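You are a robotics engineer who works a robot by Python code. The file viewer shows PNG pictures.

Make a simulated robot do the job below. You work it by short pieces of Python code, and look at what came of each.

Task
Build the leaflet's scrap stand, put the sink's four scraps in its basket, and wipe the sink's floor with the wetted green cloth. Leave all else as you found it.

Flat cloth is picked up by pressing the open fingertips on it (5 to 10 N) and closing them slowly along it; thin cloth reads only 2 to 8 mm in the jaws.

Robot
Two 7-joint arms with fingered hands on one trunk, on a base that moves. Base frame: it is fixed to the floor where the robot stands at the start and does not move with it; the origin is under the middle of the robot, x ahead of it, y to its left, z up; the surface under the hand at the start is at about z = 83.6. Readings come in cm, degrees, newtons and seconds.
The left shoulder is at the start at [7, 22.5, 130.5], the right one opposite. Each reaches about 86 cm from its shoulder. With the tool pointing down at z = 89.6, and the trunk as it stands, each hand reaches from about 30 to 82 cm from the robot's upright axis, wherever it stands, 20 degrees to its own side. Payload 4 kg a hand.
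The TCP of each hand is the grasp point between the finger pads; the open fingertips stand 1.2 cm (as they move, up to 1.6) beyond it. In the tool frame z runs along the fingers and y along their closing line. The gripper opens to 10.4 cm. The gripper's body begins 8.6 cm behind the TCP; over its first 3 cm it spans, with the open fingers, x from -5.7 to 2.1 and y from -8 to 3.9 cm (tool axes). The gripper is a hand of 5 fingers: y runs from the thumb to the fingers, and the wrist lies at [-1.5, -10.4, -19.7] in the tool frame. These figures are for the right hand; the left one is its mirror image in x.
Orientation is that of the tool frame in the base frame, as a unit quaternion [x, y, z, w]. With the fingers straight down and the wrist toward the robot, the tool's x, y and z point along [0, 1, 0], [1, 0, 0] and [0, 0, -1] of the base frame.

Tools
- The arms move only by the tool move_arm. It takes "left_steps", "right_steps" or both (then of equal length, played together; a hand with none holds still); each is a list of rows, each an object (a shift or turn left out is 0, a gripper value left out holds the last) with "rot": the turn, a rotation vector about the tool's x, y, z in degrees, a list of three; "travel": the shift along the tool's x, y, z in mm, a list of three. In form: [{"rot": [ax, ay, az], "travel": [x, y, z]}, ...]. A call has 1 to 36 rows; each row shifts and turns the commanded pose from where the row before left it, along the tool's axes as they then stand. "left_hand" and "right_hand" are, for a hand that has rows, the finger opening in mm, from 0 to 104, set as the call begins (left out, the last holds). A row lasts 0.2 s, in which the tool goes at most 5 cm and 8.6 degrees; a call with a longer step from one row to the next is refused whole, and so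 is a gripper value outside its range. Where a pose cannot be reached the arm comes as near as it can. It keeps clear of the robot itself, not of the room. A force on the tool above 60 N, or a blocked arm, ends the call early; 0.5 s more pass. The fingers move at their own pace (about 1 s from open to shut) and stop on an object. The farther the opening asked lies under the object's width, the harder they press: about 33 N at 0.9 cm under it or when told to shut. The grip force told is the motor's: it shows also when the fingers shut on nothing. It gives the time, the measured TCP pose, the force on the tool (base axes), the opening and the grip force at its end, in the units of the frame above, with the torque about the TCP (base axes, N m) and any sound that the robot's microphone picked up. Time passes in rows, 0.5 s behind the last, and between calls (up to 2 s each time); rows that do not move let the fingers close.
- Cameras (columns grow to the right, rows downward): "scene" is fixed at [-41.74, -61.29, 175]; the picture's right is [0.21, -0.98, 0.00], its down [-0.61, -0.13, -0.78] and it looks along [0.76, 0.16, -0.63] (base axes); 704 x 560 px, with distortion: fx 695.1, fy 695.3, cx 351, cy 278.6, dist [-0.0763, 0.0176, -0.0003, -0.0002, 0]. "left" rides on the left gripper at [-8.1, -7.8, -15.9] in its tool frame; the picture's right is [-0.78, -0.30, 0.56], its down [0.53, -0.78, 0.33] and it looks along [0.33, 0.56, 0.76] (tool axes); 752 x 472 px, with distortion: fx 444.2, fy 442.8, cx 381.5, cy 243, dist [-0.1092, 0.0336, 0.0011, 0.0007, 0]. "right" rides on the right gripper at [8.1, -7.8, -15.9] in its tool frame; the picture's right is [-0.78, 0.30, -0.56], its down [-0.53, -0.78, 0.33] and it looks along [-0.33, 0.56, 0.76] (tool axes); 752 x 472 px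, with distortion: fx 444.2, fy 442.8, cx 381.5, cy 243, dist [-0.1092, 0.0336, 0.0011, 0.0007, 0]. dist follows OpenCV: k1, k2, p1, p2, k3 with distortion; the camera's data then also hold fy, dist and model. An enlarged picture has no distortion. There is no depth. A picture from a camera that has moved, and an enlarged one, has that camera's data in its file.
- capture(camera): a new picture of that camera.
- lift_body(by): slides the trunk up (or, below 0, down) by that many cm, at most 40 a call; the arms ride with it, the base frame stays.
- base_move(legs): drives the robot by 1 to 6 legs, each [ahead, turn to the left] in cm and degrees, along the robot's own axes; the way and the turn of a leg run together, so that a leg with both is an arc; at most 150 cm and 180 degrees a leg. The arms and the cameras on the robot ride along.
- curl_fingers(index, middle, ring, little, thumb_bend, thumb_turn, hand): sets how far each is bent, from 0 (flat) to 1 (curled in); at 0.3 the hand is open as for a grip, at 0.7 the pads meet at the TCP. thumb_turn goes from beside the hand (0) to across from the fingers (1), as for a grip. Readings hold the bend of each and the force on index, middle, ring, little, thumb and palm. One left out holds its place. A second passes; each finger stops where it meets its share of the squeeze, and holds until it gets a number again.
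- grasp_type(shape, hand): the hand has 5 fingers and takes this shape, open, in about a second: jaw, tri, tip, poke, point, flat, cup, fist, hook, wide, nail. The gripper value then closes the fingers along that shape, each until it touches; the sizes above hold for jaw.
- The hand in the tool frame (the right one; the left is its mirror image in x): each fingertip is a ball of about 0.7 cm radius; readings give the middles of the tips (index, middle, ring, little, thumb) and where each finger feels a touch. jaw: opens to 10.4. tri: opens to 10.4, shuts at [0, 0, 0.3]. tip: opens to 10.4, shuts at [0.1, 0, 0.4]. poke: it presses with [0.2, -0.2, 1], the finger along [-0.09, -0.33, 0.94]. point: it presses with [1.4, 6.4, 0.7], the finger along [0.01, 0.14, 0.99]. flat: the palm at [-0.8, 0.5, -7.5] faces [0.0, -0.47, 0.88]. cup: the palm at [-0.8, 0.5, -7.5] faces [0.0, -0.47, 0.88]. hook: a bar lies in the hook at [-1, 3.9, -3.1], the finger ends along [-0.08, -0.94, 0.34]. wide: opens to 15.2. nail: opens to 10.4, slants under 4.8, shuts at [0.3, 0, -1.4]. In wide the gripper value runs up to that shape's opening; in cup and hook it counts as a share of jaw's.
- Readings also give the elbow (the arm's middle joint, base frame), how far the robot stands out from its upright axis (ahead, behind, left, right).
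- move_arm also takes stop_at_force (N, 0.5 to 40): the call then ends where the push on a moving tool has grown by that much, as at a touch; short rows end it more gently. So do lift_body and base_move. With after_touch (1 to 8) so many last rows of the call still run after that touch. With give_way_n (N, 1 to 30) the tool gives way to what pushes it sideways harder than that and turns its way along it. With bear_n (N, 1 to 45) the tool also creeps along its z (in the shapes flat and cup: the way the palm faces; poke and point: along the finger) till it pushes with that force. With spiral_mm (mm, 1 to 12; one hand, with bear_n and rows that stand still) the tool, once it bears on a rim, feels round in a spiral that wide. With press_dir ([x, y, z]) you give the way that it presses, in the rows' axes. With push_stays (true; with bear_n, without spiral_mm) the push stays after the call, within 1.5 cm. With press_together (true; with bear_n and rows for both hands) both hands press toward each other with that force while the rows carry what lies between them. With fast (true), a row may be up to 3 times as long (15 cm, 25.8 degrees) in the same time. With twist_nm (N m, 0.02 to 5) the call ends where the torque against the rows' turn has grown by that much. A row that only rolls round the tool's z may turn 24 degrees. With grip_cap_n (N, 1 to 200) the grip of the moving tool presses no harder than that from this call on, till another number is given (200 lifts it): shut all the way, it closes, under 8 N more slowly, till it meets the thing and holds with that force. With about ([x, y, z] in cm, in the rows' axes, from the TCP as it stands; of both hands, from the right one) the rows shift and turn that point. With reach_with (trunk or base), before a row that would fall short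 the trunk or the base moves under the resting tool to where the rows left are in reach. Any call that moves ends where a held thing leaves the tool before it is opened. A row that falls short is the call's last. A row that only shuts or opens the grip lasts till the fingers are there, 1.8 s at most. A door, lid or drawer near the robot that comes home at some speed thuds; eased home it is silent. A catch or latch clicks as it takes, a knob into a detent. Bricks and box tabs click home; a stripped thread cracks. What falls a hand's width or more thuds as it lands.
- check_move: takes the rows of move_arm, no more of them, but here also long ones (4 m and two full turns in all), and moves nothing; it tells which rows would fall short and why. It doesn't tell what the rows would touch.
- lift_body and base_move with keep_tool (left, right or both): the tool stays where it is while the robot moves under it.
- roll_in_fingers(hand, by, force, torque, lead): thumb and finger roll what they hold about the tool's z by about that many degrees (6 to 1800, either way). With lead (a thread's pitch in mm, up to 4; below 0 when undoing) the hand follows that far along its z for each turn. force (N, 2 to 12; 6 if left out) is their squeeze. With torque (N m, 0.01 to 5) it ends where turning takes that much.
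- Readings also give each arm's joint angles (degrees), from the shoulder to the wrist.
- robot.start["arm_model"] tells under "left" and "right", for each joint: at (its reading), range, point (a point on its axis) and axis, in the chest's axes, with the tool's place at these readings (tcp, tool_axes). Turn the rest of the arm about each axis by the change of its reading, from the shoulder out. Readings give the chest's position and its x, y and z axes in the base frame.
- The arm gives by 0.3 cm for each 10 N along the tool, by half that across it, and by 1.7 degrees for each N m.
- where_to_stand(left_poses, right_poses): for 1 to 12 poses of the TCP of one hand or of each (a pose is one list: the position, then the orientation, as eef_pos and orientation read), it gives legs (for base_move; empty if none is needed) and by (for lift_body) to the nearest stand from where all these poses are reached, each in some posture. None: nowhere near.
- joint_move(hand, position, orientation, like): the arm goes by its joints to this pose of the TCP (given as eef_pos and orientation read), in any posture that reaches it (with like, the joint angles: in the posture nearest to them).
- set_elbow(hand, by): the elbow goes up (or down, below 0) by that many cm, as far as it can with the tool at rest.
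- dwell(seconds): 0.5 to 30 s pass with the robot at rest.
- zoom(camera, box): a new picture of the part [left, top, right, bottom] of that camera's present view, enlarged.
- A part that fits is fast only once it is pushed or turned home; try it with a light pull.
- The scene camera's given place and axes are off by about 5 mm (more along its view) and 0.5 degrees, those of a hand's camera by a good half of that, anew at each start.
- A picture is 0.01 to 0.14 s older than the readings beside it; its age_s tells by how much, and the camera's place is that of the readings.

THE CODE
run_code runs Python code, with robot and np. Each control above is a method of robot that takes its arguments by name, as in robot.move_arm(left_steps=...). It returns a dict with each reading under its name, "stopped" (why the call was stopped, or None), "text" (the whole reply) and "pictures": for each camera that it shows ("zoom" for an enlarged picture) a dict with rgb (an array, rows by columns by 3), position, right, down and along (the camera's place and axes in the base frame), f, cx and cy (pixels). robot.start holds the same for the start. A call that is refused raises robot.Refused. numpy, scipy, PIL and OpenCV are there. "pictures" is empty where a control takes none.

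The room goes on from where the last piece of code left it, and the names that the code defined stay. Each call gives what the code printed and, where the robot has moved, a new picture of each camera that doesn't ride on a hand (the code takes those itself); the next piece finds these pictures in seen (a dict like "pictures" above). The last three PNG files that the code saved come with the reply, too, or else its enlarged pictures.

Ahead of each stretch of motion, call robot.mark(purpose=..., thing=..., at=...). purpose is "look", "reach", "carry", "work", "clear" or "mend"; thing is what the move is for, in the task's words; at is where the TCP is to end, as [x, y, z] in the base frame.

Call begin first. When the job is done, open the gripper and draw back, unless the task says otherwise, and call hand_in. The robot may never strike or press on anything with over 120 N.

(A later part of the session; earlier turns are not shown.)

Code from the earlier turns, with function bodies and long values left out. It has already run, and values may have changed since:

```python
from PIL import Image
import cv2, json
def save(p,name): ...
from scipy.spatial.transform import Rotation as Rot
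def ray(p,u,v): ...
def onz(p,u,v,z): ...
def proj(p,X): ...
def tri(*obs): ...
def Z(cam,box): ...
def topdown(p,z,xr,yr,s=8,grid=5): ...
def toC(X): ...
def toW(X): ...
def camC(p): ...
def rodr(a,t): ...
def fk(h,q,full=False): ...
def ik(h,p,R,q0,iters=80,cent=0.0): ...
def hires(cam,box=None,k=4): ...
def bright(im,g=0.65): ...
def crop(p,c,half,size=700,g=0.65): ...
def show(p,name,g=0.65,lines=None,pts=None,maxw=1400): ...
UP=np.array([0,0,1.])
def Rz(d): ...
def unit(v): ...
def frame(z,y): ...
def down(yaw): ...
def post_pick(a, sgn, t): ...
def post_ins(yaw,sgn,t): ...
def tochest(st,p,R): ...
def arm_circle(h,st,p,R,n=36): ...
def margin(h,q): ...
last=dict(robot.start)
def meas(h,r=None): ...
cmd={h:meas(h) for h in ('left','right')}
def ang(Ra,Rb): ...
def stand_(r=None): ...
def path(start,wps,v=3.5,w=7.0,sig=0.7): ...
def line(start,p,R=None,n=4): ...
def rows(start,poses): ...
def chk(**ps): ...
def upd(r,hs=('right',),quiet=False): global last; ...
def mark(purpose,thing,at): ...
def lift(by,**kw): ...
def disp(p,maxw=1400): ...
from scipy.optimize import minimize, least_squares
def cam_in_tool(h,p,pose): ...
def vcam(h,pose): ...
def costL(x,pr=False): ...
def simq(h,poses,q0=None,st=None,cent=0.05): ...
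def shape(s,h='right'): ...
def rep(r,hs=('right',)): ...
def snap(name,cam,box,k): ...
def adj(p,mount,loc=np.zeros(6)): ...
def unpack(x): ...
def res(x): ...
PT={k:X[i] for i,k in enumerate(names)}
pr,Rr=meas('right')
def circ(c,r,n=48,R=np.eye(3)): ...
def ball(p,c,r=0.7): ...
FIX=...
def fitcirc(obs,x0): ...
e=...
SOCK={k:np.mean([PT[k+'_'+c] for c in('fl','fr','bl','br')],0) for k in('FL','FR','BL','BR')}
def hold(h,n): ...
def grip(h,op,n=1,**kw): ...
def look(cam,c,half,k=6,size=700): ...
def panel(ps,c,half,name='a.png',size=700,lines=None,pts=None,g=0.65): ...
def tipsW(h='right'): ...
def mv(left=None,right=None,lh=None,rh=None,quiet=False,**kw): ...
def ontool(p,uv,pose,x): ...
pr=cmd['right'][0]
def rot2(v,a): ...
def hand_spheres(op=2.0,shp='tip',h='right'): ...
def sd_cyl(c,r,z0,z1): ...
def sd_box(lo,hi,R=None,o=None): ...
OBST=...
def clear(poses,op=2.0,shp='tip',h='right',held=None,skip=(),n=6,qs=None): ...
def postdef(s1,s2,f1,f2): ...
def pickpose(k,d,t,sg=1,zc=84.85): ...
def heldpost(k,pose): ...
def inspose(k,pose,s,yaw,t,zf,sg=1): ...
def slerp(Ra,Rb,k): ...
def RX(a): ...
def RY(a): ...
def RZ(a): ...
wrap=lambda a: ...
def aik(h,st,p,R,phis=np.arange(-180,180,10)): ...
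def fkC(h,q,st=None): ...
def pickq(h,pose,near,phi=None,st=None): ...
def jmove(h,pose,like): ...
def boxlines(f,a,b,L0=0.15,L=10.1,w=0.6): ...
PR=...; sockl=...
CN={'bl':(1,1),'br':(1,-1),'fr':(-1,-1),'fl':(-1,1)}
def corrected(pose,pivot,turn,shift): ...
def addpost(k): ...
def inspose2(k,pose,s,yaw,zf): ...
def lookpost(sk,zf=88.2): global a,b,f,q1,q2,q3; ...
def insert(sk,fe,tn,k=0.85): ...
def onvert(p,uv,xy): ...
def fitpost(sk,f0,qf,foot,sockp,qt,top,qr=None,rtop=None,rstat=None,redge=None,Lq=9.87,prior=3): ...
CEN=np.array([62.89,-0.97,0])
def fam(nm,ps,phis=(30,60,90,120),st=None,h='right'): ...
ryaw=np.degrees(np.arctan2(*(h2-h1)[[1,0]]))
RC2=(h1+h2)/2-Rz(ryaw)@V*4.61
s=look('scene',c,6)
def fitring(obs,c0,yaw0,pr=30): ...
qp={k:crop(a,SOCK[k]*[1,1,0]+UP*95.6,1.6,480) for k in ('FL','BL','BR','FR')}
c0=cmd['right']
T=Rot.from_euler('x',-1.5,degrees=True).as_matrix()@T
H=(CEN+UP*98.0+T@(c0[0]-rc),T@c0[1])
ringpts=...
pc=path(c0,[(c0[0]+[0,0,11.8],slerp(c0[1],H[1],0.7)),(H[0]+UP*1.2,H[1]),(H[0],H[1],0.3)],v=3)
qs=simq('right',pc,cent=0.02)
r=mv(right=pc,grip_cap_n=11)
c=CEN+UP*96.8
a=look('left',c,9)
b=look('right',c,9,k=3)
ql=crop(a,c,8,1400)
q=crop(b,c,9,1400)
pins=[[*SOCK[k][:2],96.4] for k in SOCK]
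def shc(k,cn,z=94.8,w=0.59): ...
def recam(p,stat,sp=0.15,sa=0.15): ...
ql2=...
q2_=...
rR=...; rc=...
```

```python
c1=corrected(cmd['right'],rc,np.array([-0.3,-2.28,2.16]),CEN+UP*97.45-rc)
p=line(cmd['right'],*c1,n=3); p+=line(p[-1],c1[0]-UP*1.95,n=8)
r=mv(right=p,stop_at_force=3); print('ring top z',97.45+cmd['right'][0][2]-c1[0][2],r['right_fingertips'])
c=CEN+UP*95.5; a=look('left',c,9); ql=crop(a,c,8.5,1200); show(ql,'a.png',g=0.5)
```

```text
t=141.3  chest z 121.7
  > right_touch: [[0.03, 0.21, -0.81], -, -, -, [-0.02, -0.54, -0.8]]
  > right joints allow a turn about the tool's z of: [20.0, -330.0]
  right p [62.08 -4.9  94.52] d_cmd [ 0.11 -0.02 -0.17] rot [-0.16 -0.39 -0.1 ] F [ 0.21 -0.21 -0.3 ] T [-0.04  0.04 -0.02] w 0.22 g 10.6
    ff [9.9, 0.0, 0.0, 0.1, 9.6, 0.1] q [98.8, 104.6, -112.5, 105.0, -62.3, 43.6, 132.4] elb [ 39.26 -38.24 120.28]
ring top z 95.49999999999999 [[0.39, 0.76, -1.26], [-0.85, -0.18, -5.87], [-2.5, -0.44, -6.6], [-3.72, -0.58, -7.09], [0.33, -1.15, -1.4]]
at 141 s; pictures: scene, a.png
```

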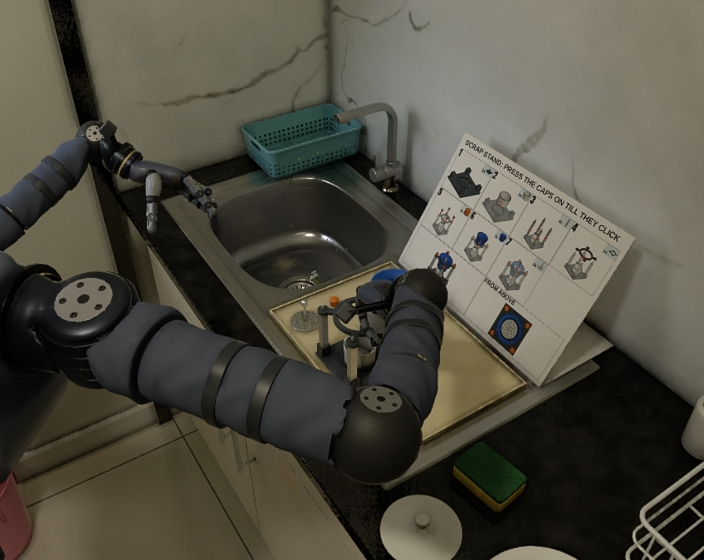

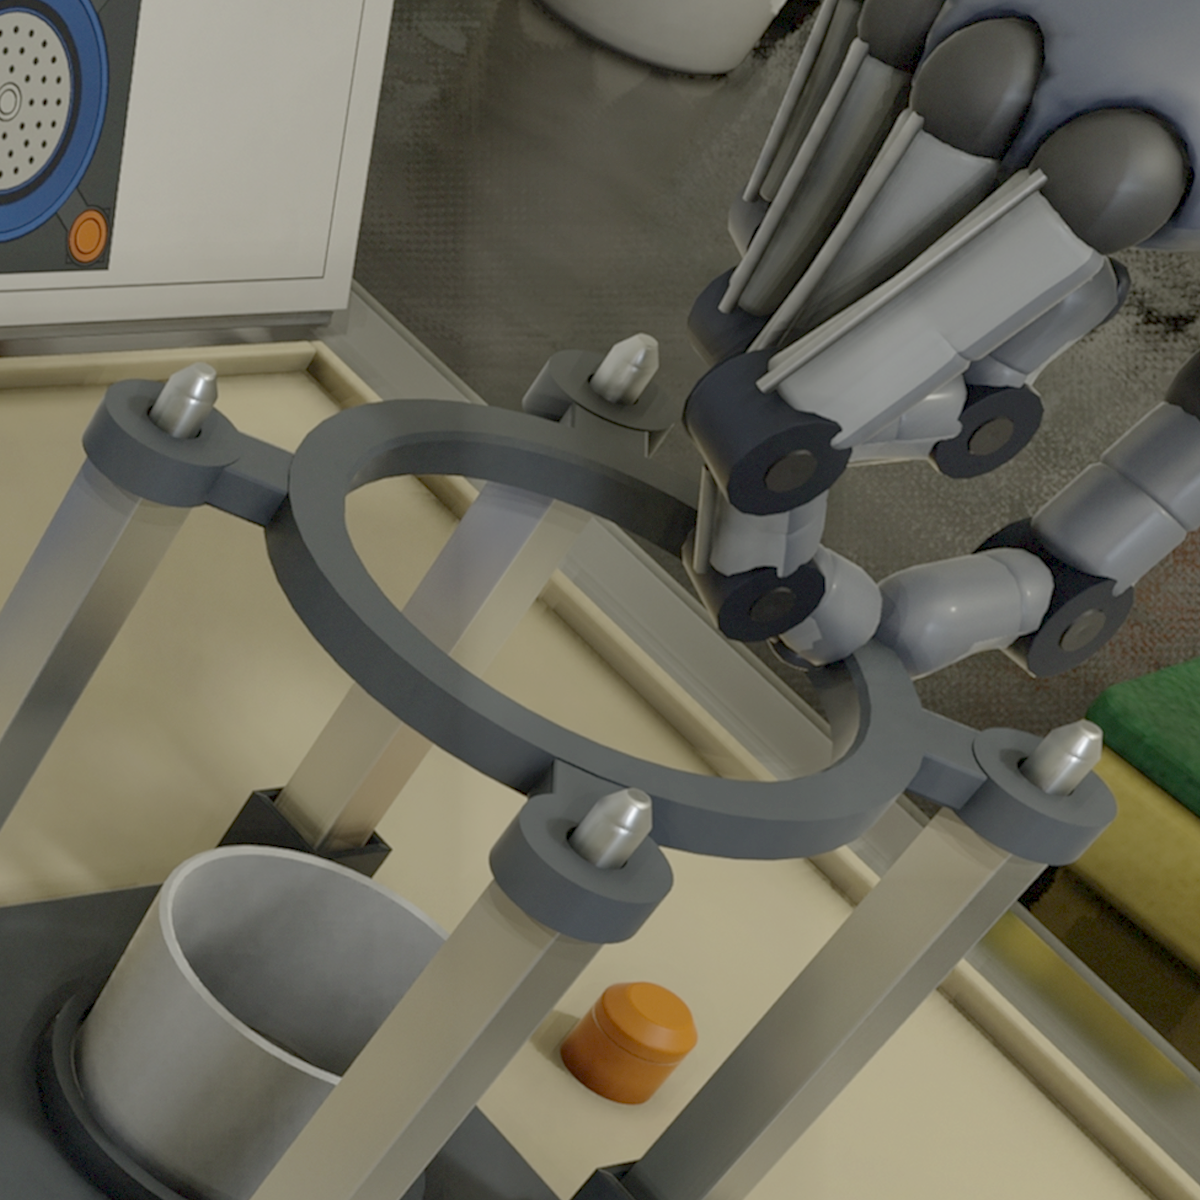

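```python
del OBST['ring']
def sd_annulus(c,r0,r1,z0,z1):
    def f(P):
        rr=np.hypot(P[:,0]-c[0],P[:,1]-c[1]); d=np.stack([np.maximum(r0-rr,rr-r1),np.maximum(z0-P[:,2],P[:,2]-z1)],1); return np.linalg.norm(np.maximum(d,0),axis=1)+np.minimum(d.max(1),0)
    return f
OBST['ringtop']=sd_annulus(CEN,3.85,4.77,94.8,95.55)
for k in SOCK: OBST['lobe'+k]=sd_cyl(SOCK[k],1.15,94.8,97.4)
def cappose(i,yaw,z=85.45): R=down(yaw); c=PT['cap%d'%i]; return np.array([c[0],c[1],z])-R@np.array([0.08,-0.08,0]),R
for i in (4,3,2,1):
    for yaw in (-20,0,20,45,70,90):
        Gx=cappose(i,yaw); o=aik('right',stand_(),*Gx,phis=(50,70,90)); o=o[o[:,6]<0]
        print(i,yaw,clear([Gx],2.6,skip=('counter','cap%d'%i),n=2),o[:,[0,8]].round().tolist())
for k in SOCK:
    for yaw in (0,20,45,70):
        o=aik('right',stand_(),SOCK[k]*[1,1,0]+UP*99,down(yaw),phis=(50,70,90,110)); o=o[o[:,6]<0]; print(k,yaw,o[:,[0,8]].round().tolist())
c0=cmd['right']; s0=(c0[0]+[0,-2,7],c0[1]); qa=pickq('right',s0,np.array(last['right_joint angles']))
for yaw,phi in ((20,70),(20,85),(45,70)):
    e0=(np.array([64,-14,99.]),down(yaw)); qb=pickq('right',e0,np.array([0,70,10,110,40,-85,40]),phi)
    qq=np.linspace(qa,qb,13); ps=[fkC('right',q) for q in qq]; print(qa,qb); print(np.array([p for p,_ in ps]).T); print(clear(ps,3,qs=qq,n=3))
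```

```text
4 -20 [('lobeFR', (1.06, 'palm', 0)), ('postFR', (1.76, 'palm', 0))] [[50.0, 24.0], [70.0, 25.0], [90.0, 25.0]]
4 0 [('lobeFR', (2.6, 'palm', 0)), ('lobeBR', (2.61, 'palm', 0))] [[50.0, 25.0], [70.0, 25.0], [90.0, 15.0]]
4 20 [('postBR', (2.01, 'palm', 0)), ('lobeBR', (2.01, 'palm', 0))] [[50.0, 28.0], [50.0, 3.0], [70.0, 27.0], [70.0, 1.0], [90.0, 10.0], [90.0, 4.0]]
4 45 [('ringtop', (1.93, 'palm', 0)), ('sBR', (1.97, 'f0', 0))] [[50.0, 35.0], [50.0, 5.0], [70.0, 27.0], [70.0, 5.0], [90.0, 9.0], [90.0, 8.0]]
4 70 [('ringtop', (1.58, 'palm', 0)), ('plate', (1.6, 'f0tip', 0))] [[50.0, 37.0], [50.0, 7.0], [70.0, 32.0], [70.0, 4.0], [90.0, 14.0], [90.0, 6.0]]
4 90 [('postBR', (1.11, 'palm', 0)), ('lobeBR', (1.11, 'palm', 0))] [[50.0, 28.0], [50.0, 3.0], [70.0, 39.0], [90.0, 23.0]]
3 -20 [('lobeBL', (0.41, 'wrist', 0)), ('cap2', (0.49, 'f0tip', 0))] [[50.0, 27.0], [70.0, 32.0], [90.0, 39.0]]
3 0 [('cap2', (-0.16, 'f0tip', 0)), ('lobeBR', (0.01, 'palm', 0))] [[50.0, 38.0], [70.0, 45.0], [90.0, 52.0]]
3 20 [('cap2', (-0.31, 'f0tip', 0)), ('lobeBR', (0.06, 'wrist', 0))] [[50.0, 47.0], [70.0, 53.0], [90.0, 53.0]]
3 45 [('basket', (-0.15, 'f0', 0)), ('cap2', (0.26, 'f0tip', 0))] [[50.0, 51.0], [70.0, 60.0], [90.0, 60.0]]
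3 70 [('basket', (-0.23, 'f0', 0)), ('basket_lo', (0.9, 'f0', 0))] [[50.0, 45.0], [70.0, 57.0], [90.0, 59.0]]
3 90 [('basket', (0.17, 'f2', 0)), ('basket_lo', (1.43, 'f0', 0))] [[50.0, 35.0], [70.0, 46.0], [90.0, 46.0]]
2 -20 [('basket', (0.47, 'thumb', 0)), ('lobeBL', (0.57, 'wrist', 0))] [[50.0, 31.0], [70.0, 35.0], [90.0, 42.0]]
2 0 [('cap3', (0.0, 'thumbtip', 0)), ('basket', (1.66, 'thumb', 0))] [[50.0, 41.0], [70.0, 48.0], [90.0, 56.0]]
2 20 [('cap3', (-0.26, 'thumbtip', 0)), ('basket', (0.63, 'f0', 0))] [[50.0, 50.0], [70.0, 59.0], [90.0, 63.0]]
2 45 [('basket', (-0.72, 'f0', 0)), ('cap3', (0.19, 'thumbtip', 0))] [[50.0, 53.0], [70.0, 64.0], [90.0, 70.0]]
2 70 [('basket', (-1.68, 'f0', 0)), ('basket_lo', (-0.43, 'f0', 0))] [[50.0, 47.0], [70.0, 57.0], [90.0, 54.0]]
2 90 [('basket', (-1.75, 'f0', 0)), ('basket_lo', (-0.63, 'f0', 0))] [[50.0, 37.0], [70.0, 41.0], [90.0, 41.0]]
1 -20 [('sievedisc', (2.16, 'thumbtip', 0)), ('sieve', (2.77, 'thumb', 0))] [[50.0, 15.0], [70.0, 19.0], [90.0, 27.0]]
1 0 [('sievedisc', (1.85, 'thumbtip', 0)), ('basket', (1.86, 'f3', 0))] [[50.0, 26.0], [70.0, 31.0], [90.0, 39.0]]
1 20 [('basket', (1.02, 'f3', 0)), ('sievedisc', (1.87, 'thumbtip', 0))] [[50.0, 38.0], [70.0, 45.0], [90.0, 47.0]]
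1 45 [('basket', (1.39, 'f3', 0)), ('rimL', (1.95, 'f0tip', 0))] [[50.0, 48.0], [70.0, 50.0], [90.0, 50.0]]
1 70 [('lobeBL', (0.8, 'wrist', 0)), ('rimL', (1.55, 'f0tip', 0))] [[50.0, 49.0], [70.0, 59.0], [90.0, 59.0]]
1 90 [('lobeBL', (0.87, 'wrist', 0)), ('rimL', (1.5, 'f0tip', 0))] [[50.0, 44.0], [70.0, 56.0], [90.0, 60.0]]
FL 0 [[50.0, 1.0], [70.0, 11.0], [90.0, 13.0], [110.0, 13.0]]
FL 20 [[50.0, 12.0], [70.0, 12.0], [90.0, 12.0], [110.0, 12.0]]
FL 45 [[50.0, 16.0], [70.0, 16.0], [90.0, 5.0], [90.0, 16.0], [110.0, 16.0]]
FL 70 [[50.0, 24.0], [70.0, 24.0], [90.0, 1.0], [90.0, 24.0], [110.0, 24.0]]
FR 0 [[50.0, 7.0], [70.0, 7.0], [70.0, 1.0], [90.0, 7.0], [110.0, 7.0]]
FR 20 [[50.0, 9.0], [50.0, 5.0], [70.0, 9.0], [70.0, 9.0], [90.0, 9.0], [110.0, 9.0]]
FR 45 [[50.0, 15.0], [50.0, 12.0], [70.0, 15.0], [70.0, 15.0], [90.0, 15.0], [110.0, 15.0]]
FR 70 [[50.0, 24.0], [50.0, 10.0], [70.0, 22.0], [70.0, 22.0], [90.0, 24.0], [110.0, 24.0]]
BL 0 [[50.0, 12.0], [70.0, 21.0], [90.0, 31.0], [110.0, 23.0]]
BL 20 [[50.0, 23.0], [70.0, 31.0], [90.0, 31.0], [110.0, 31.0]]
BL 45 [[50.0, 32.0], [70.0, 36.0], [90.0, 36.0], [110.0, 36.0]]
BL 70 [[50.0, 32.0], [70.0, 45.0], [90.0, 45.0], [110.0, 42.0]]
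BR 0 [[50.0, 16.0], [70.0, 26.0], [90.0, 1.0], [90.0, 26.0], [110.0, 26.0]]
BR 20 [[50.0, 26.0], [70.0, 28.0], [70.0, 2.0], [90.0, 28.0], [110.0, 28.0]]
BR 45 [[50.0, 32.0], [70.0, 35.0], [70.0, 8.0], [90.0, 35.0], [110.0, 35.0]]
BR 70 [[50.0, 29.0], [70.0, 42.0], [70.0, 3.0], [90.0, 39.0], [110.0, 40.0]]
[ 101.96  108.9  -101.31  106.25  -63.61   57.56  137.73] [-51.2   57.85  62.47 121.3   59.58 -72.41  27.49]
[[ 61.96  63.41  63.82  63.77  64.03  65.17  67.3   69.9   72.09  72.95  71.89  68.8   64.01]
 [ -6.88  -0.7    5.67  11.25  15.31  17.45  17.56  15.71  12.06   6.85   0.45  -6.69 -14.  ]
 [101.69 107.04 111.96 116.27 119.7  121.78 122.02 120.12 116.24 111.09 105.77 101.43  99.02]]
[('lobeBR', (2.5, 'thumbtip', 11)), ('postBR', (3.3, 'thumbtip', 11)), ('lobeFR', (4.37, 'thumbtip', 0))]
[ 101.96  108.9  -101.31  106.25  -63.61   57.56  137.73] [ 104.88  117.48 -104.72  121.3    63.51  -60.6    34.45]
[[ 61.96  62.74  64.07  65.94  68.21  70.62  72.81  74.41  75.03  74.37  72.28  68.76  63.99]
 [ -6.88  -3.25  -0.79   0.37   0.28  -0.88  -2.82  -5.19  -7.64  -9.88 -11.7  -13.06 -14.  ]
 [101.69 104.84 108.36 111.72 114.43 116.06 116.33 115.19 112.78 109.44 105.67 102.01  99.01]]
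[('lobeFR', (4.37, 'thumbtip', 0)), ('postFR', (5.09, 'thumbtip', 0)), ('lobeBR', (5.1, 'f0tip', 0))]
[ 101.96  108.9  -101.31  106.25  -63.61   57.56  137.73] [-52.3   58.36  65.07 113.01  79.62 -67.88  -6.51]
[[ 61.96  63.61  64.42  64.97  65.96  67.84  70.47  73.15  74.89  74.9   72.9   69.08  64.01]
 [ -6.88  -0.82   5.37  10.71  14.44  16.21  15.94  13.79  10.     4.9   -1.11  -7.57 -14.  ]
 [101.69 107.31 112.56 117.15 120.65 122.47 122.08 119.34 114.69 109.17 104.02 100.39  99.02]]
[('lobeBR', (2.37, 'thumbtip', 11)), ('postBR', (3.26, 'thumbtip', 11)), ('lobeFR', (4.37, 'thumbtip', 0))]
at 141 s; pictures: none, as the robot has not moved
```

```python
mark('clear','scrap stand: ring',cmd['right'][0]+UP*7)
r=grip('right',24,n=2)
r=lift(7)
mark('reach','scrap stand: cap 1',cappose(4,20)[0])
shape('tip')
qa=np.array(last['right_joint angles'])
e0=(np.array([63.3,-13.5,97.]),down(20))
for phi in (55,70,85,100):
    o=aik('right',stand_(),*e0,phis=[phi]); o=o[o[:,6]<0]
    for row in o:
        qb=row[1:8]; qq=np.linspace(qa,qb,13); ps=[fkC('right',q) for q in qq]; P=np.array([p for p,_ in ps])
        dev=np.max(np.linalg.norm(P-np.linspace(P[0],P[-1],13),axis=1)); print(phi,qb.round(),'dev %.1f'%dev,clear(ps,10.4,qs=qq,n=2))
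a=look('left',CEN+UP*95.5,9); ql=crop(a,CEN+UP*95.5,8.5,1200); show(ql,'a.png',g=0.5,pts=[[*SOCK[k][:2],96.4] for k in SOCK],lines=[circ([*SOCK[k][:2],95.55],1.15) for k in SOCK])
```

```text
t=143.0  chest z 121.7
  > left_mean force: [0.09, 0.01, -0.19]
  > right_mean force: [0.26, 0.35, 0.35]
  > right joints allow a turn about the tool's z of: [20.0, -330.0]
  right p [62.11 -4.9  94.5 ] d_cmd [ 0.14 -0.02 -0.19] rot [-0.16 -0.39 -0.1 ] F [ 0.42  0.42 -0.3 ] T [-0.01  0.03 -0.01] w 2.39 g 0.1
    ff [0.1, 0.0, 0.0, 0.0, 0.0, 0.0] q [98.8, 104.6, -112.5, 105.0, -62.3, 43.5, 132.3] elb [ 39.26 -38.24 120.28]
t=144.4  chest z 128.5
  left p [ 46.27  33.64 107.9 ] d_cmd [ 0.11  0.   -0.06] rot [-0.01  0.09 -0.11] F [0.64 0.64 0.  ] T [0.01 0.02 0.01] w 10.36 g 0.1
    ff [0.0, 0.0, 0.1, 0.1, 0.0, 0.0] q [55.6, 1.3, -30.9, 60.2, 80.7, -82.8, -0.7] elb [  8.9   40.67 111.24]
  right p [ 61.99  -4.87 101.4 ] d_cmd [ 0.02  0.01 -0.29] rot [-0.16 -0.39 -0.1 ] F [ 0.42 -0.42 -0.2 ] T [ 0.   -0.01 -0.01] w 2.39 g 0.0
    ff [0.0, 0.0, 0.0, 0.0, 0.0, 0.0] q [100.5, 104.8, -113.6, 105.1, -63.0, 44.0, 132.8] elb [ 39.32 -38.49 126.44]
t=145.3  chest z 128.5
  right p [ 62.12  -4.84 101.52] d_cmd [ 0.15  0.04 -0.17] rot [-0.16 -0.39 -0.1 ] F [ 0.35  1.34 -0.5 ] T [0.01 0.02 0.01] w 9.15 g 0.1
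    ff [0.1, 0.0, 0.0, 0.1, 0.0, 0.0] q [100.5, 104.9, -113.6, 105.1, -63.0, 44.1, 132.8] elb [ 39.32 -38.49 126.44]
tips [[0.0, 5.68, 0.32], [-0.93, -0.41, -4.71], [-2.5, -0.72, -5.49], [-3.59, -0.99, -6.15], [0.12, -5.84, 0.21]] bend [0.33, 0.93, 0.95, 0.96, 0.3, 0.99]
55 [-32.  42.  44. 119.  44. -74.  17.] dev 38.4 [('ringtop', (2.77, 'thumbtip', 11)), ('lobeBR', (2.94, 'thumbtip', 11))]
55 [ 148.  138. -136.  119.   44.  -74.   17.] dev 21.9 [('lobeBR', (3.54, 'f0', 12)), ('postBR', (4.14, 'f0', 12))]
70 [-44.  51.  45. 119.  48. -64.  27.] dev 33.9 [('ringtop', (2.02, 'thumbtip', 11)), ('lobeFR', (2.43, 'thumbtip', 11))]
70 [ 136.  129. -135.  119.   48.  -64.   27.] dev 19.0 [('lobeBR', (3.54, 'f0', 12)), ('postBR', (4.14, 'f0', 12))]
85 [-61.  59.  51. 119.  49. -54.  37.] dev 29.6 [('lobeFR', (1.88, 'thumbtip', 11)), ('ringtop', (2.15, 'thumbtip', 11))]
85 [ 119.  121. -129.  119.   49.  -54.   37.] dev 16.5 [('lobeBR', (3.54, 'f0', 12)), ('postBR', (4.14, 'f0', 12))]
100 [  96.  114. -117.  119.   49.  -44.   49.] dev 14.2 [('lobeBR', (3.54, 'f0', 12)), ('lobeFR', (4.04, 'thumbtip', 1))]
at 146 s; pictures: scene, a.png
```

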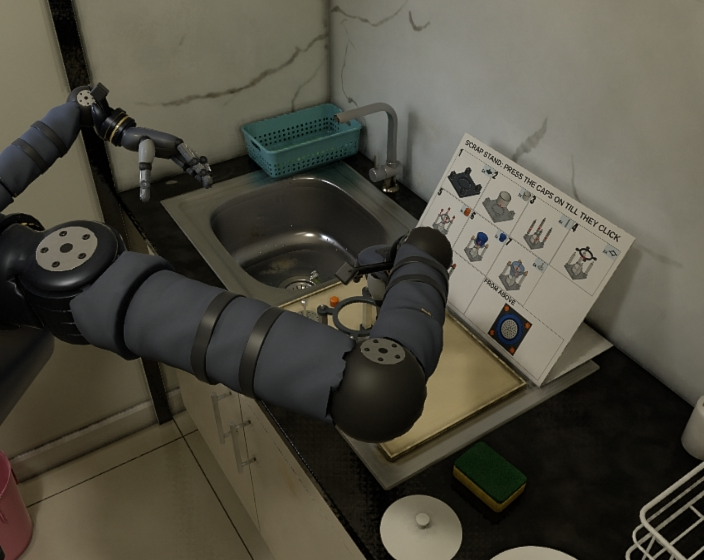

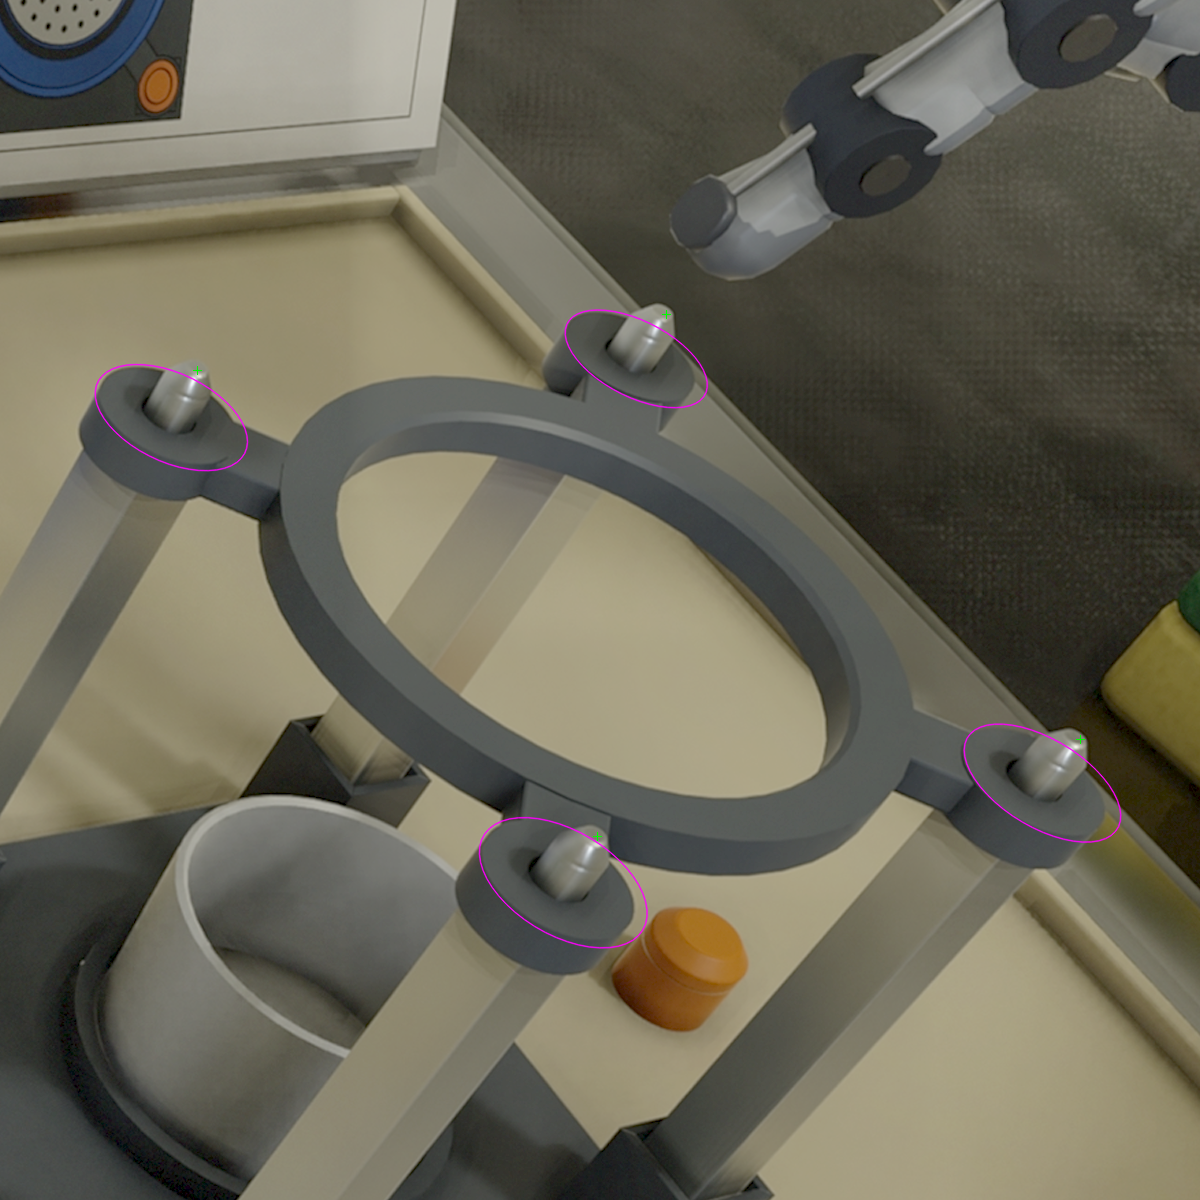

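```python
e0=(np.array([63.5,-14.0,98.]),down(20)); qb=pickq('right',e0,np.array([96,114,-117,119,49,-44,49]),100)
r=jmove('right',e0,qb)
G=cappose(4,20); p=path(cmd['right'],[(G[0]+[0,-1,7],G[1]),(G[0]+UP*2.2,G[1],0.6)],v=2.5)
qs=simq('right',p,cent=0.02); print(clear(p,6,qs=qs,n=3)); t=chk(right=p+[G])['text']; print(t[:100])
if t.startswith('every'):
    r=mv(right=p,rh=28); print(tipsW()[[0,4]])
    c=G[0]+UP*0.5; a=look('left',c,5); b=look('right',c,5,k=3)
    def capl(c,z0=84.0): return [circ([c[0],c[1],z0],0.87),circ([c[0],c[1],z0+1.12],0.87),circ([c[0],c[1],z0+1.4],0.57)]
    qs=panel([a,b],c,4,size=700,lines=lambda q:capl(PT['cap4'])+[(ball(q,t),(0,255,0)) for t in tipsW()[[0,4]]])
```

```text
t=148.7  chest z 128.2
  right p [ 63.51 -14.03  97.96] d_cmd [ 0.01 -0.03 -0.04] rot [ 0.06 -0.25  0.09] F [-0.35 -0.21  0.6 ] T [ 0.01 -0.02 -0.03] w 10.4 g 0.1
    ff [0.0, 0.0, 0.1, 0.0, 0.0, 0.0] q [93.6, 114.5, -112.6, 119.4, 52.0, -44.4, 46.1] elb [ 34.4  -41.17 126.7 ]
[('lobeBR', (1.67, 'palm', 7)), ('postBR', (1.94, 'f0', 7)), ('sBR', (2.51, 'f0', 7))]
every row is in reach
right fingertips at the last pose, as now bent (base frame): [[42.0, -55.3, 85
t=150.8  chest z 128.2
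  > right joints allow a turn about the tool's z of: [120.0, -20.0]
  right p [ 63.29 -11.43  87.6 ] d_cmd [ 0.02 -0.06 -0.05] rot [ 0.11 -0.02  0.09] F [ 0.14 -0.14 -0.6 ] T [0.01 0.   0.  ] w 2.6 g 0.0
    ff [0.0, 0.0, 0.0, 0.0, 0.1, 0.0] q [87.1, 99.0, -129.0, 111.1, 22.5, -32.5, 81.9] elb [ 41.45 -36.95 127.21]
[[ 65.07 -10.79  87.17]
 [ 61.46 -12.12  87.3 ]]
at 151 s; pictures: scene, a.png
```

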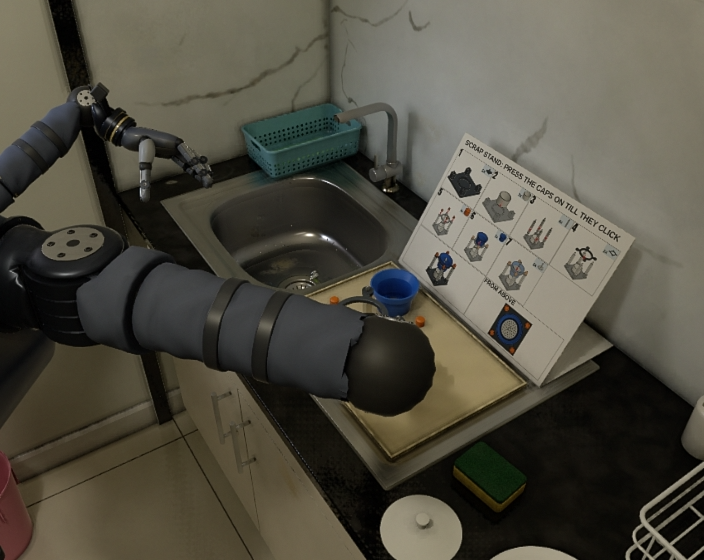

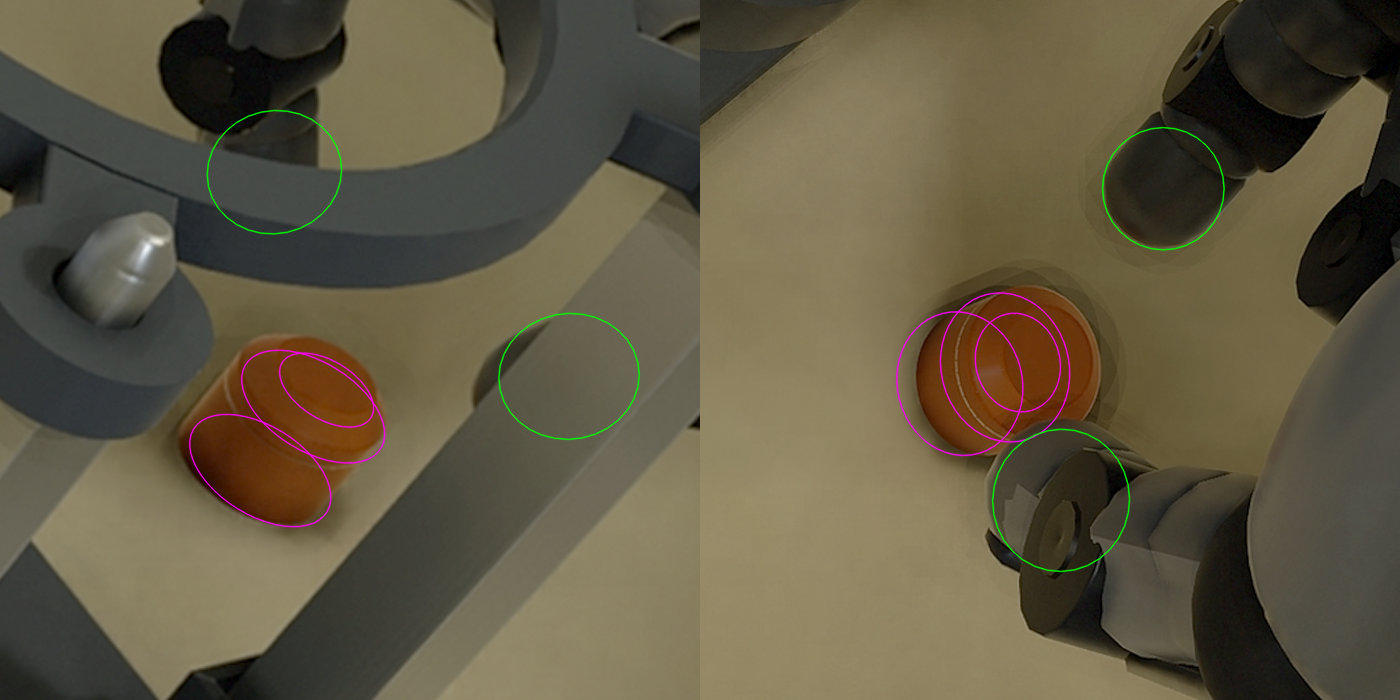

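```python
def capmask(q):
    im=q['rgb'].astype(float)+1; R_,G_,B_=im[...,0],im[...,1],im[...,2]
    return ((R_/G_>1.55)&(R_/B_>2.6)&(R_>25))
def cap3d(c,R=np.eye(3),r=0.9,h=1.5):
    return np.vstack([circ(c,r-0.02,36,R),circ(c+R[:,2]*0.08,r,36,R),circ(c+R[:,2]*(h-0.28),r,36,R),circ(c+R[:,2]*h,r-0.3,36,R)])
def capedge(q,c,other=None):
    """outline points of the orange blob nearest to c that border on bright ground"""
    m=cv2.morphologyEx(capmask(q).astype(np.uint8),cv2.MORPH_CLOSE,np.ones((7,7),np.uint8))
    cs=[x[:,0] for x in cv2.findContours(m,cv2.RETR_EXTERNAL,cv2.CHAIN_APPROX_NONE)[0] if len(x)>60]
    uv=proj(q,c+UP*0.7)[0]; return min(cs,key=lambda x:np.linalg.norm(x.mean(0)-uv)).astype(float)
def hulld(q,P3,pts):
    hull=cv2.convexHull(proj(q,P3).astype(np.float32)); return np.array([cv2.pointPolygonTest(hull,(float(x),float(y)),True) for x,y in pts])
# cap size and places from the first views
for i,vs in ((4,('A0','A1','A2','AL','AS')),(3,('A0','A1','A2','AL','AS')),(2,('A0','A1','A2','AS')),(1,('A0','A1','AL','AS'))):
    c0=np.array([*PT['cap%d'%i][:2],84.0]); Q=[crop(FIX[v],c0+UP*0.7,1.7,300) for v in vs]; E=[capedge(q,c0)[::6] for q in Q]
    s=least_squares(lambda x:np.concatenate([hulld(q,cap3d(x[:3],r=x[3],h=x[4]),e) for q,e in zip(Q,E)]),np.r_[c0,0.9,1.5],loss='soft_l1',diff_step=None,x_scale=1,jac='3-point') if False else None
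    f_=lambda x:np.concatenate([hulld(q,cap3d(c0+x[:3]-1,r=x[3],h=x[4]),e) for q,e in zip(Q,E)])
    s=least_squares(f_,np.r_[1,1,1,0.9,1.5],loss='soft_l1',diff_step=0.005); print(i,c0+s.x[:3]-1,s.x[3:],np.median(np.abs(s.fun)))
    PT['cap%d'%i]=c0+s.x[:3]-1+UP*s.x[4]
q=qs[1]; c0=np.array([*PT['cap4'][:2],84.15]); e=capedge(q,c0); e=e[e[:,1]<410][::4]
s=least_squares(lambda x:hulld(q,cap3d(c0+np.r_[x-1,0]),e),[1.,1.],loss='soft_l1',diff_step=0.005); cm=c0+np.r_[s.x-1,0]; pr,Rr=meas('right'); print(cm,'in tool',Rr.T@(cm-pr),np.median(np.abs(s.fun)))
```

```text
4 [ 63.15 -11.37  83.99] [0.91 1.57] 1.4407927660978235
3 [74.62 -0.38 84.  ] [0.88 1.64] 1.2076138440723294
Traceback (most recent call last):
  File "code76", line 16, in <module>
    c0=np.array([*PT['cap%d'%i][:2],84.0]); Q=[crop(FIX[v],c0+UP*0.7,1.7,300) for v in vs]; E=[capedge(q,c0)[::6] for q in Q]
                                                                                               ~~~~~~~^^^^^^
  File "code76", line 11, in capedge
    uv=proj(q,c+UP*0.7)[0]; return min(cs,key=lambda x:np.linalg.norm(x.mean(0)-uv)).astype(float)
                                   ~~~^^^^^^^^^^^^^^^^^^^^^^^^^^^^^^^^^^^^^^^^^^^^^^
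ValueError: min() iterable argument is empty
at 151 s; pictures: none, as the robot has not moved
```

```python
def capmask(q):
    im=cv2.GaussianBlur(q['rgb'],(0,0),0.8).astype(float)+1; R_,G_,B_=im[...,0],im[...,1],im[...,2]
    return ((R_/G_>1.5)&(R_/B_>2.6)&(R_>15))
def cap3d(c,R=np.eye(3),r=0.9,h=1.6):
    return np.vstack([circ(c,r-0.02,36,R),circ(c+R[:,2]*0.08,r,36,R),circ(c+R[:,2]*(h-0.28),r,36,R),circ(c+R[:,2]*h,r-0.3,36,R)])
for i,vs in ((2,('A0','A1','A2','AL')),(1,('A0','A1','AL','AS'))):
    c0=np.array([*PT['cap%d'%i][:2],84.0]); Q=[crop(FIX[v],c0+UP*0.7,1.7,300) for v in vs if not(i==2 and v=='AL')]; E=[capedge(q,c0)[::6] for q in Q]
    f_=lambda x:np.concatenate([hulld(q,cap3d(c0+np.r_[x-1,0]),e) for q,e in zip(Q,E)])
    s=least_squares(f_,np.r_[1.,1.],loss='soft_l1',diff_step=0.005); print(i,c0+np.r_[s.x-1,0],np.median(np.abs(s.fun)))
    PT['cap%d'%i]=c0+np.r_[s.x-1,1.6]
q=qs[1]; c0=np.array([*PT['cap4'][:2],84.15]); e=capedge(q,c0); e=e[e[:,1]<410][::4]
s=least_squares(lambda x:hulld(q,cap3d(c0+np.r_[x-1,0]),e),[1.,1.],loss='soft_l1',diff_step=0.005); cm=c0+np.r_[s.x-1,0]; pr,Rr=meas('right'); print(cm,'in tool',Rr.T@(cm-pr),np.median(np.abs(s.fun)),last['right_fingertips'])
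print(cam_in_tool('right',b,meas('right'))[0])
```

```text
2 [78.07  0.93 84.  ] 1.3397067080354716
1 [67.42 14.71 84.  ] 1.4382402315612155
[ 63.31 -11.45  84.15] in tool [-0.03  0.01  3.45] 0.8307508460539518 [[-0.01, 1.89, 0.43], [-0.93, -0.41, -4.71], [-2.49, -0.69, -5.69], [-3.68, -0.87, -6.2], [-0.01, -1.96, 0.3]]
[  8.06  -7.78 -15.62]
at 151 s; pictures: none, as the robot has not moved
```

```python
g=np.array([G[0][0],G[0][1],85.53])
p=line(cmd['right'],g+UP*0.6,n=3)+[(g+UP*0.25,G[1]),(g,G[1])]
r=mv(right=p)
r=grip('right',0,n=3,grip_cap_n=7); print(r['right_fingertips'])
c=G[0]; b=look('right',c,3,k=4); a=look('left',c,3); qs=panel([a,b],c,3,size=600)
```

```text
t=152.1  chest z 128.3
  > right joints allow a turn about the tool's z of: [130.0, -20.0]
  right p [ 63.22 -11.35  85.51] d_cmd [-0.05  0.03 -0.02] rot [ 0.09 -0.14  0.09] F [-0.21  0.49  0.2 ] T [-0.02  0.02 -0.01] w 2.98 g 0.1
    ff [0.0, 0.1, 0.1, 0.0, 0.1, 0.1] q [84.5, 95.2, -131.4, 108.5, 14.6, -30.8, 92.2] elb [ 43.31 -35.49 127.14]
t=154.0  chest z 128.3
  > left_mean force: [0.07, 0.11, -0.05]
  > right_mean force: [0.11, 0.01, 0.22]
  > right_touch: [[-0.06, 0.8, 0.29], -, -, -, [-0.03, -0.98, 0.22]]
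  > right joints allow a turn about the tool's z of: [130.0, -20.0]
  right p [ 63.24 -11.35  85.49] d_cmd [-0.04  0.03 -0.04] rot [ 0.09 -0.14  0.09] F [-0.07 -0.35  0.6 ] T [ 0.01 -0.03  0.  ] w 1.58 g 6.7
    ff [6.1, 0.1, 0.0, 0.0, 6.1, 0.0] q [84.5, 95.1, -131.5, 108.4, 14.6, -30.7, 92.2] elb [ 43.31 -35.49 127.14]
[[0.08, 1.15, 0.38], [-0.96, -0.34, -5.54], [-2.51, -0.63, -6.33], [-3.64, -0.7, -6.76], [-0.03, -1.55, 0.17]]
at 154 s; pictures: scene, a.png
```

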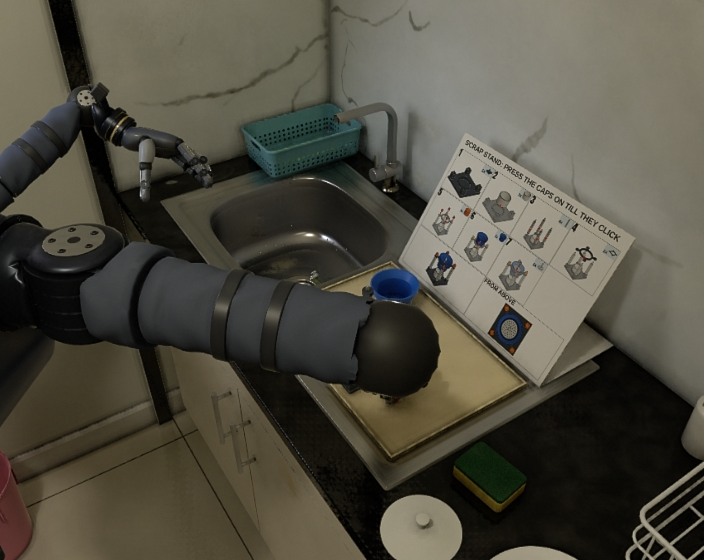

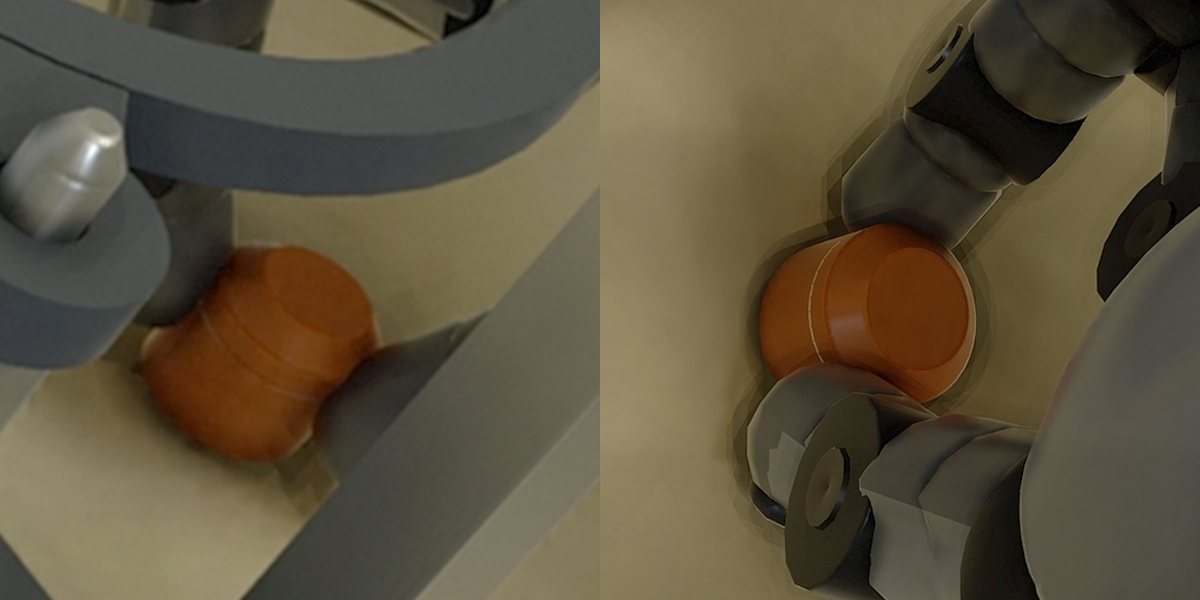

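```python
def caphover(sk,yaw,ct,zb=97.15):
    R=down(yaw); return np.array([*SOCK[sk][:2],zb])-R@ct,R
ct=np.array([0.0,-0.12,1.37]); H=caphover('FR',45,ct); c0=cmd['right']
p=path(c0,[(c0[0]+[0,-0.5,12.5],down(30)),(H[0]+UP*1.5,H[1]),(H[0],H[1],0.3)],v=3.2)
qs=simq('right',p,cent=0.02); print(len(p),qs[-1],clear(p,1.8,qs=qs,n=3,skip=('counter','cap4','lobeFR'))); t=chk(right=p+[(H[0]-UP*1.5,H[1])])['text']; print(t[:100])
def lookcap(sk):
    global a,b,qs
    c=SOCK[sk]*[1,1,0]+UP*96.8; a=look('left',c,3.2); b=look('right',c,5,k=4)
    qs=[crop(a,c,2.5,800),crop(b,c,4,800)]
    L=[circ([*SOCK[sk][:2],95.55],1.08),circ([*SOCK[sk][:2],96.35],0.17),circ([*SOCK[sk][:2],97.0],0.9),circ(CEN+UP*95.55,4.77)]
    Image.fromarray(np.hstack([show(q,None,g=0.5,lines=L) for q in qs])).save('a.png')
if t.startswith('every'):
    mark('carry','scrap stand: cap 1',H[0]-UP*1.5)
    r=mv(right=p); lookcap('FR')
```

```text
11 [ 50.67 107.3  -80.35 125.71  54.64 -28.47  42.03   0.  ] [('postFR', (0.85, 'thumbtip', 10)), ('lobeBR', (1.71, 'palm', 1)), ('ringtop', (1.87, 'f0tip', 10))]
every row is in reach
right fingertips at the last pose, as now bent (base frame): [[38.6, -45.0, 96
t=156.5  chest z 128.3
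  > right_touch: [[-0.02, 0.84, 0.28], -, -, -, [-0.08, -0.96, 0.15]]
  > right joints allow a turn about the tool's z of: [130.0, -10.0]
  right p [58.23 -5.66 98.5 ] d_cmd [-0.09 -0.2  -0.02] rot [0.11 0.34 0.32] F [-0.28  0.42 -0.7 ] T [-0.    0.01  0.03] w 1.58 g 7.0
    ff [6.1, 0.0, 0.0, 0.1, 6.0, 0.1] q [71.5, 107.1, -96.9, 125.5, 58.5, -33.5, 34.2] elb [ 38.11 -39.27 130.77]
at 156 s; pictures: scene, a.png
```

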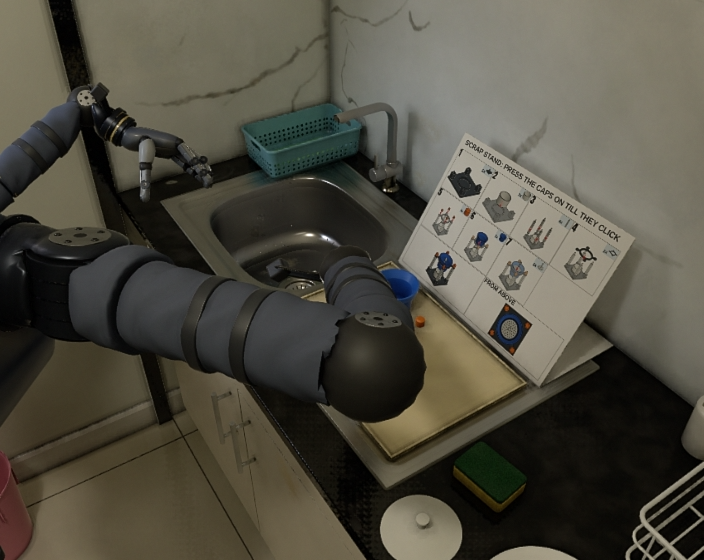

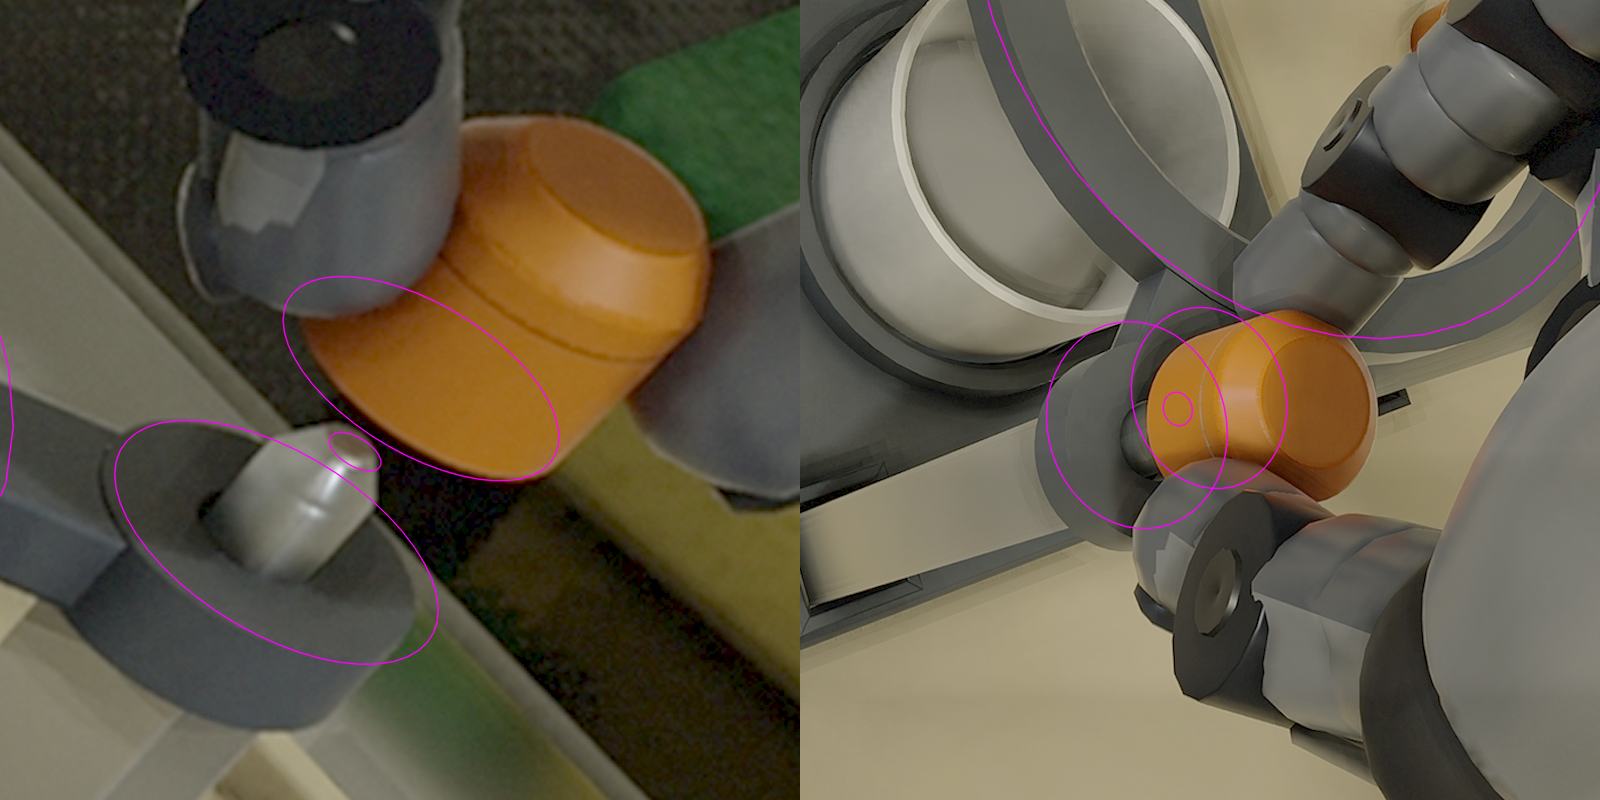

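```python
def curved(q,P3,pts):
    uv=proj(q,P3); out=[]
    for p in np.array(pts,float):
        a_,b_=uv[:-1],uv[1:]; d=b_-a_; t=np.clip(((p-a_)*d).sum(1)/(d*d).sum(1),0,1); w=p-(a_+d*t[:,None]); n=np.linalg.norm(w,axis=1); j=n.argmin()
        out.append(n[j]*np.sign(d[j,0]*w[j,1]-d[j,1]*w[j,0]))
    return np.array(out)
def fitcap(sk,pinL,topL,botL,lobeR,topR,botR,ringR=()):
    s0=SOCK[sk]*[1,1,0]
    def r(x):
        R=Rot.from_rotvec(np.radians([x[3],x[4],0])).as_matrix(); cb=s0+UP*97+x[:3]
        l=adj(qs[0],np.r_[x[5:7],0,0,0,0]); rr=adj(qs[1],np.r_[x[7:9],0,0,0,0]); bot=circ(cb+R[:,2]*0.04,0.89,72,R)
        o=[(proj(l,s0+UP*96.37)[0]-pinL)/3,(proj(l,cb+R[:,2]*1.6)[0]-topL)/3,curved(l,bot,botL)/3,curved(rr,circ(s0+UP*95.55,1.06,72),lobeR)/3,(proj(rr,cb+R[:,2]*1.6)[0]-topR)/3,curved(rr,bot,botR)/3]
        if len(ringR): o.append(curved(rr,circ(CEN+UP*95.55,4.77,120),ringR)/5)
        return np.r_[np.concatenate(o),x[:2]/0.4,x[2]/0.15,x[3:5]/6,x[5:9]/0.25]
    s=least_squares(r,np.zeros(9)); C=np.sqrt(np.diag(np.linalg.inv(s.jac.T@s.jac))); print('cap foot - pin',s.x[:3]+[0,0,0.63],'+-',C[:3],'tilt',s.x[3:5],'+-',C[3:5],'cam',s.x[5:],'rms %.2f'%np.sqrt(np.mean(s.fun**2)))
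    return s0+UP*97+s.x[:3],np.r_[s.x[3:5],0]
cb,tn=fitcap('FR',(345,443),(617,187),[(303,322),(350,400),(430,455),(515,479)],[(267,420),(278,372),(285,490)],(521,402),[(348,410),(362,360),(358,462)],[(203,0),(275,190),(363,270)])
```

```text
cap foot - pin [-0.1  -0.05  0.66] +- [0.04 0.05 0.03] tilt [ 4.53 -0.52] +- [1.63 1.62] cam [ 0.07  0.02 -0.18 -0.16] rms 1.09
at 156 s; pictures: none, as the robot has not moved
```

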